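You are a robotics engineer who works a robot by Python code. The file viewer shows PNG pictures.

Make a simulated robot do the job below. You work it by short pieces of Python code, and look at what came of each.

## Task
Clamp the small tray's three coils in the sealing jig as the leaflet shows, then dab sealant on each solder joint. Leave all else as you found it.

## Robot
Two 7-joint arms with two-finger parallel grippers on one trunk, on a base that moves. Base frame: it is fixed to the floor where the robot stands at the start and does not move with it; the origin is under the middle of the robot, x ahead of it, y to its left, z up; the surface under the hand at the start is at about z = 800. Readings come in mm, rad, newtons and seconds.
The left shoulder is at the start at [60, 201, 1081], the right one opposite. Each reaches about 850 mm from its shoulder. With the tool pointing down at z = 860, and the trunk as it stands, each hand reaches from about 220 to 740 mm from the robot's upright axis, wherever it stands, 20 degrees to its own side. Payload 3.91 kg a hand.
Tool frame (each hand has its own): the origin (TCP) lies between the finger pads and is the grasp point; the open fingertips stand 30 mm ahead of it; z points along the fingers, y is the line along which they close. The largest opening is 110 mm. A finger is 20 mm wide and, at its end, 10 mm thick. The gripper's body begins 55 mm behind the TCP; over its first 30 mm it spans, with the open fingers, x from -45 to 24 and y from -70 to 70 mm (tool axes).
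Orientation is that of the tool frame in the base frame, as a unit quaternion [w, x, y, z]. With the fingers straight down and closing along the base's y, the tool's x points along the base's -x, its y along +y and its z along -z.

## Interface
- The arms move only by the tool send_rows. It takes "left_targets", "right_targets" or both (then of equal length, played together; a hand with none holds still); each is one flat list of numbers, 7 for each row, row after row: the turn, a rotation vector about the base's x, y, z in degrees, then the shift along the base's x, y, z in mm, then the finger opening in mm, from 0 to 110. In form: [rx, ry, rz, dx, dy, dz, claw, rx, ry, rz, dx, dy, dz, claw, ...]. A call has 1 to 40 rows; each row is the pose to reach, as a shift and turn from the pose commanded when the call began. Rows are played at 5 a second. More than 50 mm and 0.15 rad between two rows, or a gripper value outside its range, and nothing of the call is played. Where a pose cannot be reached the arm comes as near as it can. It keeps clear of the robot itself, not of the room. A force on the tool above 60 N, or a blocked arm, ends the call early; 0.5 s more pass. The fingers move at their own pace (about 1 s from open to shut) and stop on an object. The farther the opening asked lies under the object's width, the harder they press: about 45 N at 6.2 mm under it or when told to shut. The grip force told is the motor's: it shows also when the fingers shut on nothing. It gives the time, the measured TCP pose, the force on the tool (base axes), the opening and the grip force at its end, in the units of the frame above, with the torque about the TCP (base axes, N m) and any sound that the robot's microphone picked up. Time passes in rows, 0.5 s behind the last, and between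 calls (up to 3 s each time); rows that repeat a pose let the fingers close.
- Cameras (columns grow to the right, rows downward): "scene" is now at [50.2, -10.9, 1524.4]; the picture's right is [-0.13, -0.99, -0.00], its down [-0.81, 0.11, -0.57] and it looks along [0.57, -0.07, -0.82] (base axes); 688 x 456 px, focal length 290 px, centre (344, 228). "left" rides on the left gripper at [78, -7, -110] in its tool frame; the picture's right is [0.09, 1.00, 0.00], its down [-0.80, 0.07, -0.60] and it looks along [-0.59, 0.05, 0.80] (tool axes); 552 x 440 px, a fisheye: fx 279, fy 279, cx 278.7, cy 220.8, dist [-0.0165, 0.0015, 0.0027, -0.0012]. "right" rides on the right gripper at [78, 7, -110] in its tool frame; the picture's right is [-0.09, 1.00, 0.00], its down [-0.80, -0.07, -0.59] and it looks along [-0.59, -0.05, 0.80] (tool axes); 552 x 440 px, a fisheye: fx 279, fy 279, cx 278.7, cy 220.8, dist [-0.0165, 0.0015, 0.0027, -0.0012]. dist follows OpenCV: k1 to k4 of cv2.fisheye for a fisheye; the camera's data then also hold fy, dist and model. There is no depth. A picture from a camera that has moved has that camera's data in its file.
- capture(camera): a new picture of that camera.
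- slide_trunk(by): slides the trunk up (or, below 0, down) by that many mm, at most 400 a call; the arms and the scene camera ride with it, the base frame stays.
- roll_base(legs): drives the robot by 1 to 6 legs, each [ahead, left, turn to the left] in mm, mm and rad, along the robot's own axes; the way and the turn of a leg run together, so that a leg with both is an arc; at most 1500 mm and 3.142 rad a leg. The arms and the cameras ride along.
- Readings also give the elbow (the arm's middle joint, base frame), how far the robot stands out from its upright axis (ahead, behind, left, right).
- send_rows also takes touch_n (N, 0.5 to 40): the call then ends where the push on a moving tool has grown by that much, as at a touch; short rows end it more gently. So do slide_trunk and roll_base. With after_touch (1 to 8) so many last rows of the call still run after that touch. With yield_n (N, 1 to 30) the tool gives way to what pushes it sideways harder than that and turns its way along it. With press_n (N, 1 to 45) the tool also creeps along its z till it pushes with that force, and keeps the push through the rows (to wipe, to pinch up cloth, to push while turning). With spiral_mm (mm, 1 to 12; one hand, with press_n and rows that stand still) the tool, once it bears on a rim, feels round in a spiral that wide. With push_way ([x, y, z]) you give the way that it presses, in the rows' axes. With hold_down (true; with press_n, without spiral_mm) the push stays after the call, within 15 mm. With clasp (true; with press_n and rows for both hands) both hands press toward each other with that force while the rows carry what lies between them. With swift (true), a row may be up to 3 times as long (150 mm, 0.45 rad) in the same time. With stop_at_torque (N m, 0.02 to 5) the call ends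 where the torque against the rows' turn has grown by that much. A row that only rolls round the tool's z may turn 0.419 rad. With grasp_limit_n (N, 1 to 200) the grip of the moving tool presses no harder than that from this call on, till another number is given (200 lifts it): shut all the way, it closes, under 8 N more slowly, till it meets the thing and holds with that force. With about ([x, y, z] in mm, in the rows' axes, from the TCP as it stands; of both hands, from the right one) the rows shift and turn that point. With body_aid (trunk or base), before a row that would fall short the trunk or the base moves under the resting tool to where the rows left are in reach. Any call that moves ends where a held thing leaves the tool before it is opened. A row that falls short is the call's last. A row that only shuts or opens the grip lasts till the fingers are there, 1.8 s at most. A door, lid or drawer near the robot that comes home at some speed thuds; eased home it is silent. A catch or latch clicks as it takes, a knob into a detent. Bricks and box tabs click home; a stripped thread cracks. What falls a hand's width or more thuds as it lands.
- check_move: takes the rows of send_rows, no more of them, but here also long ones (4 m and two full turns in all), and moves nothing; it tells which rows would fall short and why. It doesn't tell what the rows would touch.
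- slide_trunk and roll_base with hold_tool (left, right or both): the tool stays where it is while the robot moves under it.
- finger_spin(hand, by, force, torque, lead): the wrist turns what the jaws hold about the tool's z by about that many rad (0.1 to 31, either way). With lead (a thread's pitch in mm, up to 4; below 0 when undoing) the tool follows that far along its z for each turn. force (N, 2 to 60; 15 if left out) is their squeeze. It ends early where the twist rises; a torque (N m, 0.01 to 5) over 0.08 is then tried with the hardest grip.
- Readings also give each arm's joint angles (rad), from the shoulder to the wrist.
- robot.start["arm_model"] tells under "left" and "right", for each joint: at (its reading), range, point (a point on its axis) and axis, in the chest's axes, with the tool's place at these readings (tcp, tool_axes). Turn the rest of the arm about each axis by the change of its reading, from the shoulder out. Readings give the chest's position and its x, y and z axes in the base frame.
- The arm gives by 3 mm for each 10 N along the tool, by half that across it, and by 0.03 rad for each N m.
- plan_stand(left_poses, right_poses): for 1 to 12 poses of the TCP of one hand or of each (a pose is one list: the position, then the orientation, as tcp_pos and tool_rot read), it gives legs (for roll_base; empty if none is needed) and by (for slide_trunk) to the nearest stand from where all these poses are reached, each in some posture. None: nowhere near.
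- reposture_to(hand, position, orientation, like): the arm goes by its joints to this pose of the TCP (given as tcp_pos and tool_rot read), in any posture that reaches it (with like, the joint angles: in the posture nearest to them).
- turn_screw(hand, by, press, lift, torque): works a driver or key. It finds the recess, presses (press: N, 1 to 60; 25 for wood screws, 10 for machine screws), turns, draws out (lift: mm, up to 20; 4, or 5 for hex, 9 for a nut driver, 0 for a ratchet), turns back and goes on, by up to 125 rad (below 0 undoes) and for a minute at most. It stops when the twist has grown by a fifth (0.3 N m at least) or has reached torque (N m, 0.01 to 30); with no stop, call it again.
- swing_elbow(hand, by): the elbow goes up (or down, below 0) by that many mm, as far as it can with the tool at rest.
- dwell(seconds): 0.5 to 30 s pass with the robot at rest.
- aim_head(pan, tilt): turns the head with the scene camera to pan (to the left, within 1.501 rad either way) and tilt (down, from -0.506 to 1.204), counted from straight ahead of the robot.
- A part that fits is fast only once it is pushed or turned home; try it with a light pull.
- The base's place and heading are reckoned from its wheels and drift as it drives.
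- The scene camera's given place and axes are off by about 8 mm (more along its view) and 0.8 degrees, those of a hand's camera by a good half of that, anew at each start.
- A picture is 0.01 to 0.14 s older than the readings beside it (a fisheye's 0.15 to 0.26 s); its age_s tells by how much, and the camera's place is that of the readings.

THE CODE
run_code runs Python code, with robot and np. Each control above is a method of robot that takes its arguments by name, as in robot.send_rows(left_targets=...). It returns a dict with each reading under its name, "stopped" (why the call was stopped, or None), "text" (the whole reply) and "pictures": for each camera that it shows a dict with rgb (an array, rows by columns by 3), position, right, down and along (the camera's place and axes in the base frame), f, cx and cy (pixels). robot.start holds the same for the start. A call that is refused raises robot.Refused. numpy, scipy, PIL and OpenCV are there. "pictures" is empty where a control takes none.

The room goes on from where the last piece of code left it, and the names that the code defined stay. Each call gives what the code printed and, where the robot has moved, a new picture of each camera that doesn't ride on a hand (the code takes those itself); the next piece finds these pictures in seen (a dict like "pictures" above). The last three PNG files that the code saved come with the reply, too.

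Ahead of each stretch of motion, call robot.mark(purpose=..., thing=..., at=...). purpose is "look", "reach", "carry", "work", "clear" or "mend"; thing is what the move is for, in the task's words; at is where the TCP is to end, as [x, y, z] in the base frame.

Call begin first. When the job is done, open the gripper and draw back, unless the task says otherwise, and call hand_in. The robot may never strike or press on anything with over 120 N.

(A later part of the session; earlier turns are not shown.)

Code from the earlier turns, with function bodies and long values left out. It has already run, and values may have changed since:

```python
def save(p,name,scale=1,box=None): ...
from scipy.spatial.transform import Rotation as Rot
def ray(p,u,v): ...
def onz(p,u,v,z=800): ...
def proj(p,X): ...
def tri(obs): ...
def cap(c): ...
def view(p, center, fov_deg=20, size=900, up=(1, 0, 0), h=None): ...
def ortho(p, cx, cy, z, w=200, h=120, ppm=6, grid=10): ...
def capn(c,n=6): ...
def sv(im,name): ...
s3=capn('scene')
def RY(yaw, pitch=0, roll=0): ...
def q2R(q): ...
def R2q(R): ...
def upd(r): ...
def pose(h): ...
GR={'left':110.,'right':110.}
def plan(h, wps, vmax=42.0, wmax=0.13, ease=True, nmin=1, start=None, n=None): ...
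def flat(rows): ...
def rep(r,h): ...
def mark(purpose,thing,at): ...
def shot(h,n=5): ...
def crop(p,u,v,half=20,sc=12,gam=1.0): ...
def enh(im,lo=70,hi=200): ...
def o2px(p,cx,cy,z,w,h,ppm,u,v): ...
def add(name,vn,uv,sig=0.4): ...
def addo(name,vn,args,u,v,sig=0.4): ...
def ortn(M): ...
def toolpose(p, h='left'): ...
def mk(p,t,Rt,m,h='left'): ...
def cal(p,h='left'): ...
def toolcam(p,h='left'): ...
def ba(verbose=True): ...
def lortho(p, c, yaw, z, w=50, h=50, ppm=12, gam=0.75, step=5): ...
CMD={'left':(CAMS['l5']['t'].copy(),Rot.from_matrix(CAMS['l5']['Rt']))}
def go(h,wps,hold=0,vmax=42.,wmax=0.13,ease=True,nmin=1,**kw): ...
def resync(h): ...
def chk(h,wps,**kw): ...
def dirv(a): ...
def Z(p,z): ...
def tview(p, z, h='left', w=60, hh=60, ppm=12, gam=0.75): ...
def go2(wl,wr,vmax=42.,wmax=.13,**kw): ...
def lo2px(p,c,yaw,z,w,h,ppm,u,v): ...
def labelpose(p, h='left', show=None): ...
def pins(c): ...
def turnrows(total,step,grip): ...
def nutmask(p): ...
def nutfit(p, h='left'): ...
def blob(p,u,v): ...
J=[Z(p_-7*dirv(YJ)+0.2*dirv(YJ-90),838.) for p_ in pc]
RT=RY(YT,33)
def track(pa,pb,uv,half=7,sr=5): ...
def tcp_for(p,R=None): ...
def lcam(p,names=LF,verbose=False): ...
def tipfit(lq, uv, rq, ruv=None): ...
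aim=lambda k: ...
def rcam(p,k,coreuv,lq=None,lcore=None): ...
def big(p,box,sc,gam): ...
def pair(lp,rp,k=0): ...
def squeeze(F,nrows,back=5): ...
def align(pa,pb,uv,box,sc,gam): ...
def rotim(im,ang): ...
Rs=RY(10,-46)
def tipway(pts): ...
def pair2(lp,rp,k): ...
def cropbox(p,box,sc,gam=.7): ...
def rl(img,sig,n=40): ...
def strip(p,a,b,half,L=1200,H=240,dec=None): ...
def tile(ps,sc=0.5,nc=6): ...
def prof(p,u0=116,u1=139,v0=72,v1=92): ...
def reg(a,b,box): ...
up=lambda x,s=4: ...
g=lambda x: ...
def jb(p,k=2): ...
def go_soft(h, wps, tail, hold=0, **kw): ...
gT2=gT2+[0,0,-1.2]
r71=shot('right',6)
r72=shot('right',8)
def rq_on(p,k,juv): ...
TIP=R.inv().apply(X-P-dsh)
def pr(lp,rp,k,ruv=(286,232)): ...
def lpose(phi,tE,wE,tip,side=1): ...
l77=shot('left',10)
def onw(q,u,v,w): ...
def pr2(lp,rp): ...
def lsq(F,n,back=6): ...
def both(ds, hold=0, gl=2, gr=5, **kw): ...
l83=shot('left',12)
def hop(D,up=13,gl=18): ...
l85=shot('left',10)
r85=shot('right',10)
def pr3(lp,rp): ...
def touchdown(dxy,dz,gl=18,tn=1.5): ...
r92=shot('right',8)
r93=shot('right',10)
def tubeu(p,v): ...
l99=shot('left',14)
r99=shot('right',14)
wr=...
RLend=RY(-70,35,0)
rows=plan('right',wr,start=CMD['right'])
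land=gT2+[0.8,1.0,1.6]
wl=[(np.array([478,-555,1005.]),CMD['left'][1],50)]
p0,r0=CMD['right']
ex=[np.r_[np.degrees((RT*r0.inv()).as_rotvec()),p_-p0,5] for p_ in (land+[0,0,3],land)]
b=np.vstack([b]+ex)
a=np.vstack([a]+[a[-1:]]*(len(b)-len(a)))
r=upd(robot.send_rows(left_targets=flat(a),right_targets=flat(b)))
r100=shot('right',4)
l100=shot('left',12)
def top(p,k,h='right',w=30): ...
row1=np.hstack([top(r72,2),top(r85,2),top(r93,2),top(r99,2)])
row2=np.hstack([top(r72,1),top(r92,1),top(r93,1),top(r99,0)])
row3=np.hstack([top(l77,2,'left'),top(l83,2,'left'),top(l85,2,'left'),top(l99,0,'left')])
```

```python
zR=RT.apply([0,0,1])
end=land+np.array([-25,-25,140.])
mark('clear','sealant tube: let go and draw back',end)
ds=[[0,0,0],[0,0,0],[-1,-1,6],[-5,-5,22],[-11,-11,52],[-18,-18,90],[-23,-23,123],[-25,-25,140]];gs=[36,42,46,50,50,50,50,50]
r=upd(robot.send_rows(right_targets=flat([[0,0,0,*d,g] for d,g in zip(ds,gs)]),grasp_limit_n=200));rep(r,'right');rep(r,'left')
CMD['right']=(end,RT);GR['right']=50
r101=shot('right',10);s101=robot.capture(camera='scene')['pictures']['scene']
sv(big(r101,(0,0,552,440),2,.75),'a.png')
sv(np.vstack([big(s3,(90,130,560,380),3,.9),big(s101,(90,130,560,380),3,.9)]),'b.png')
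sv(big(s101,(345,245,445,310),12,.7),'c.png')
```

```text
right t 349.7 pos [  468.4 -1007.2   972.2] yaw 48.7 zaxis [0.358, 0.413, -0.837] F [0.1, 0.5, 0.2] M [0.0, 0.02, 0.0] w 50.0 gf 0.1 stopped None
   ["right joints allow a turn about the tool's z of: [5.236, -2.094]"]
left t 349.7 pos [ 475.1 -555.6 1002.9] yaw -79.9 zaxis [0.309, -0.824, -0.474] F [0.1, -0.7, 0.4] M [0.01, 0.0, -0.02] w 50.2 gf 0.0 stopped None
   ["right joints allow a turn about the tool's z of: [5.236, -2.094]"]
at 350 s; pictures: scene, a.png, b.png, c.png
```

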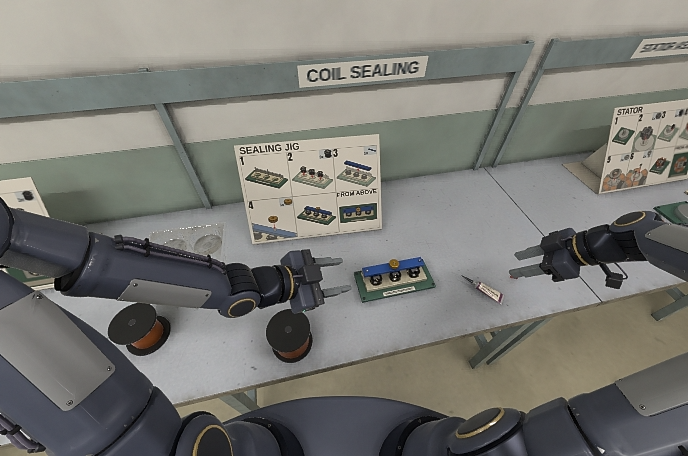

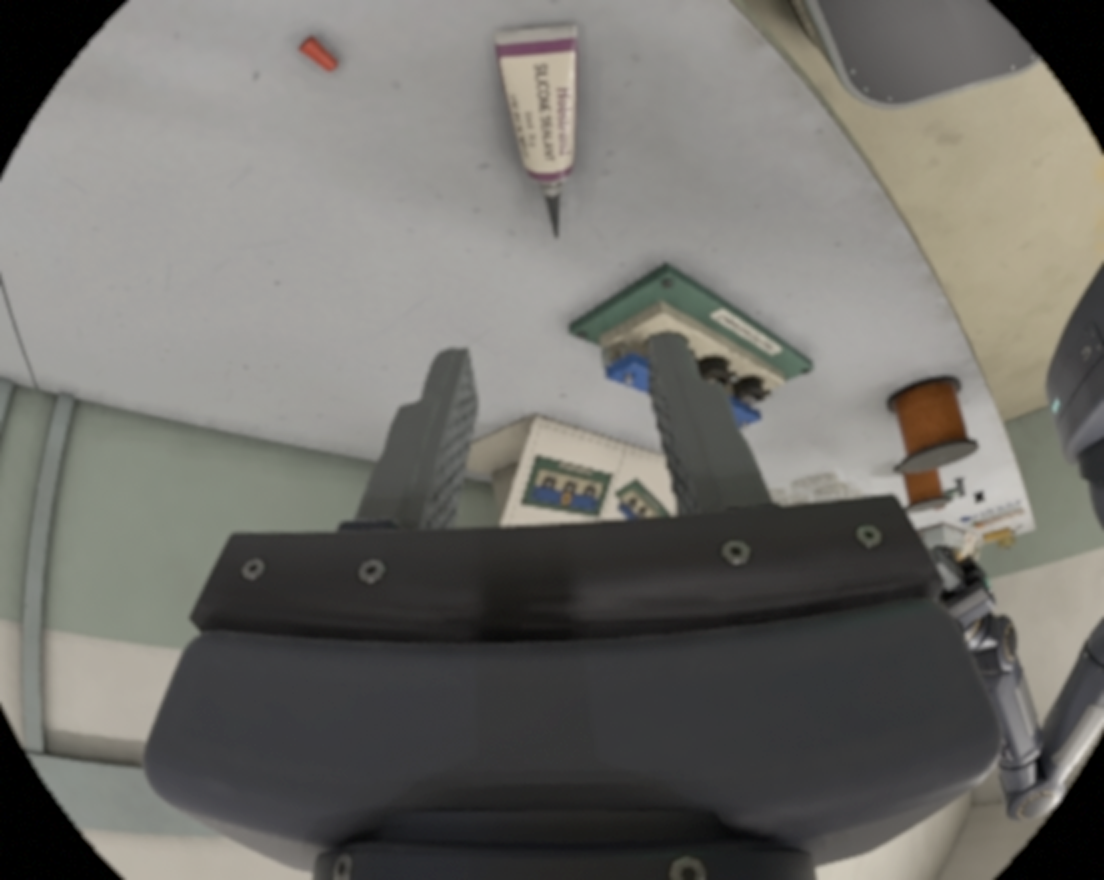

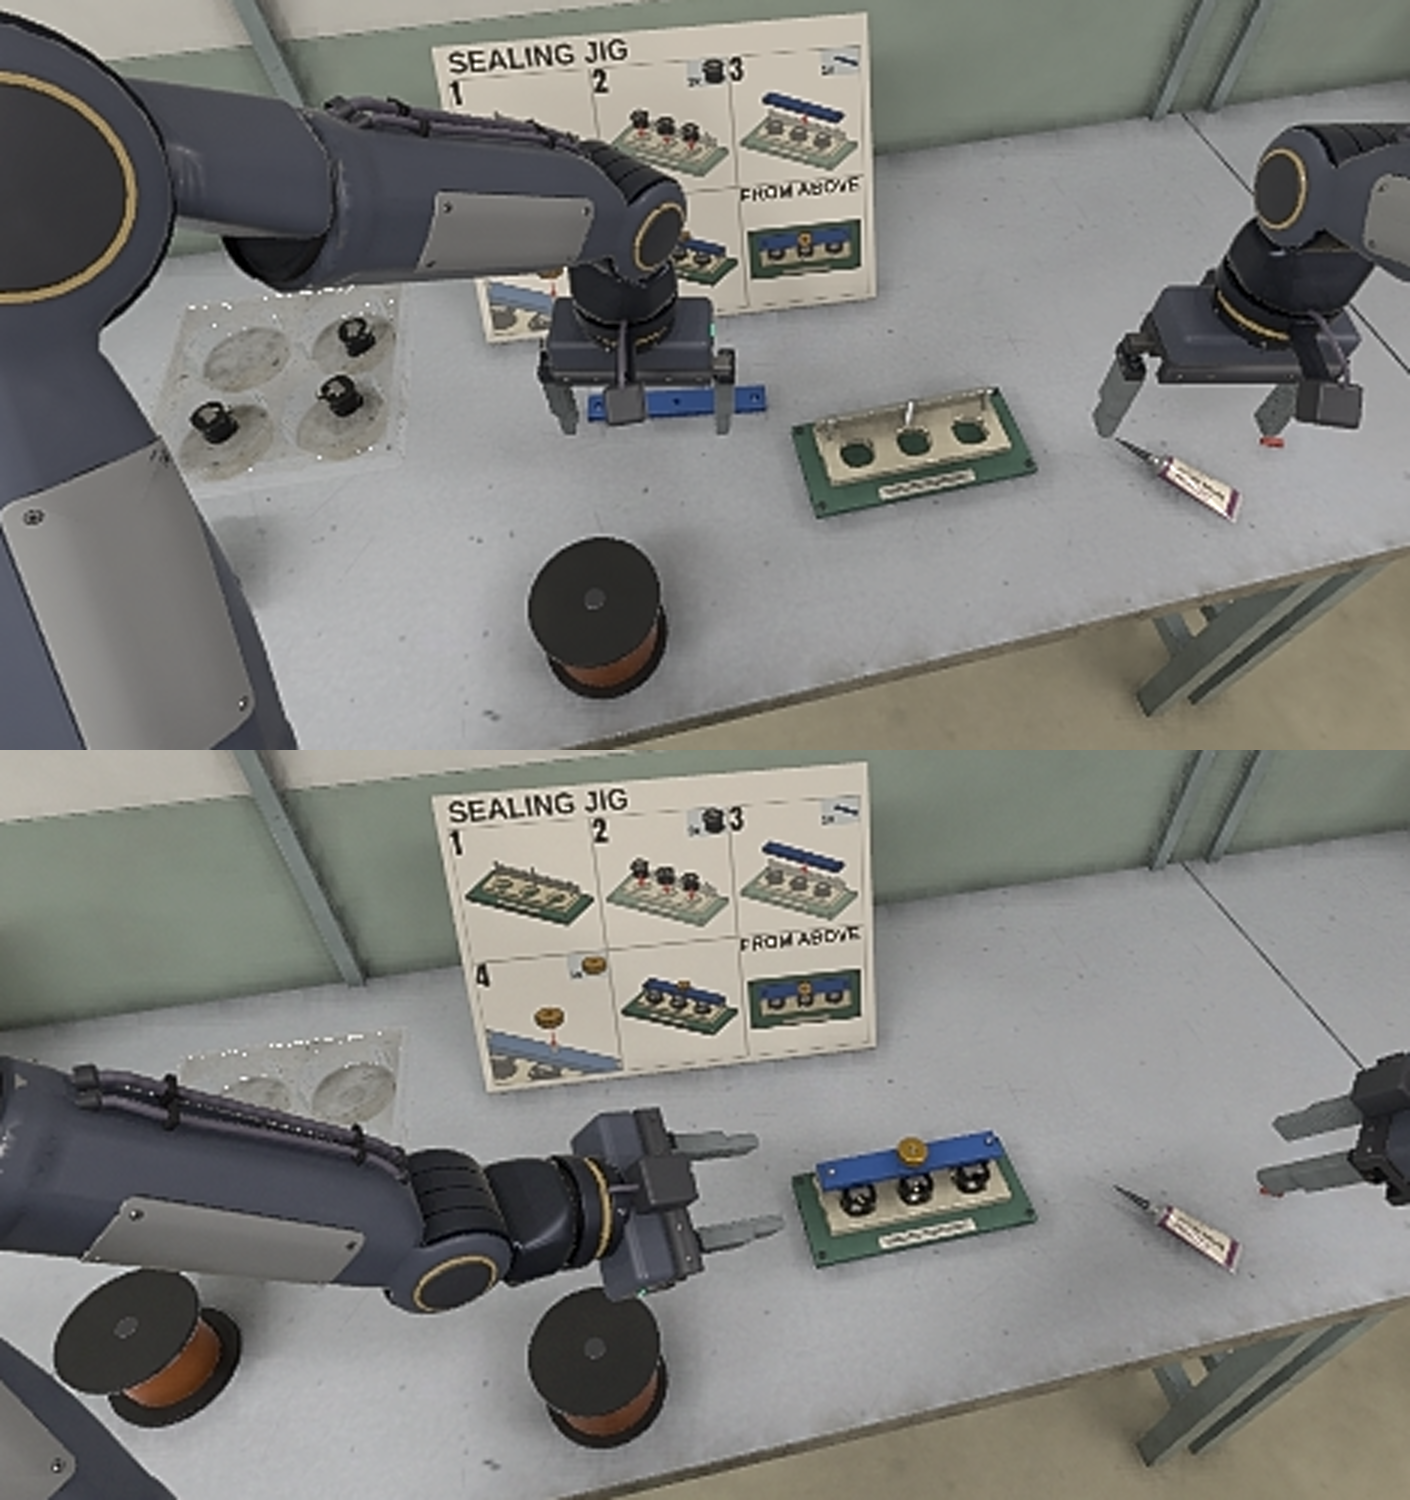

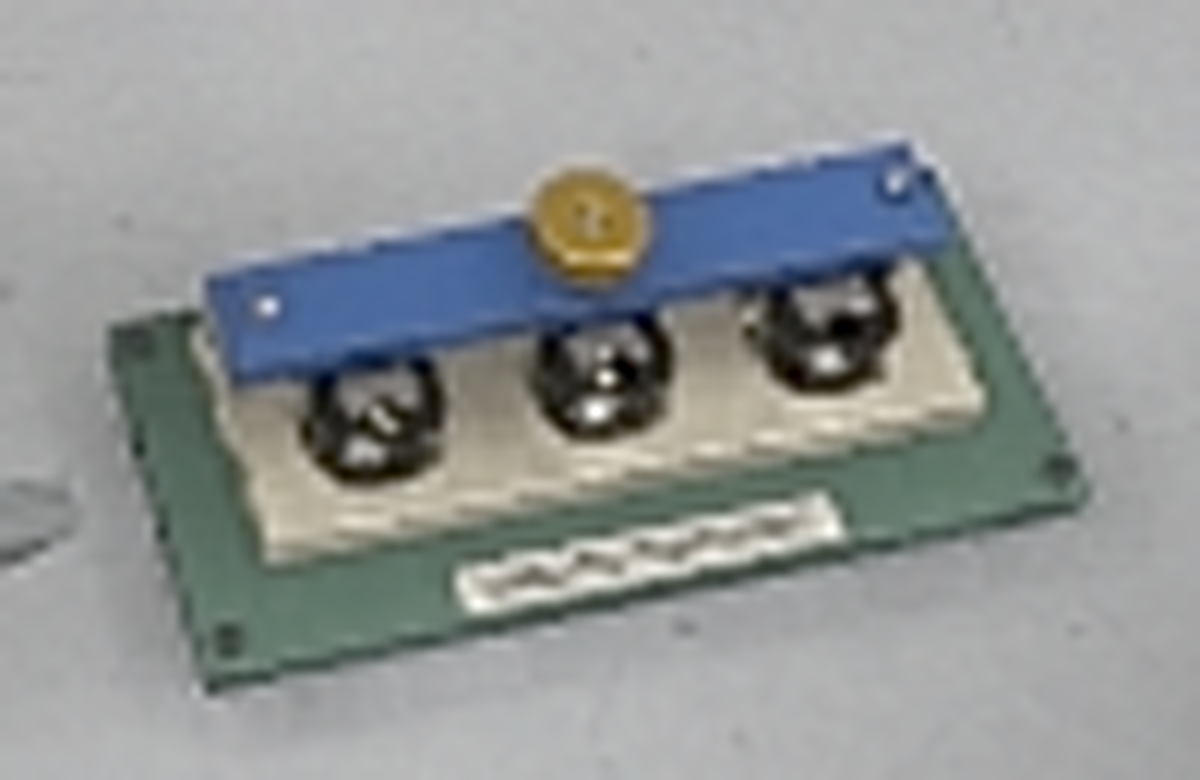

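Request:
hand_in()

```text
Handed in.
```

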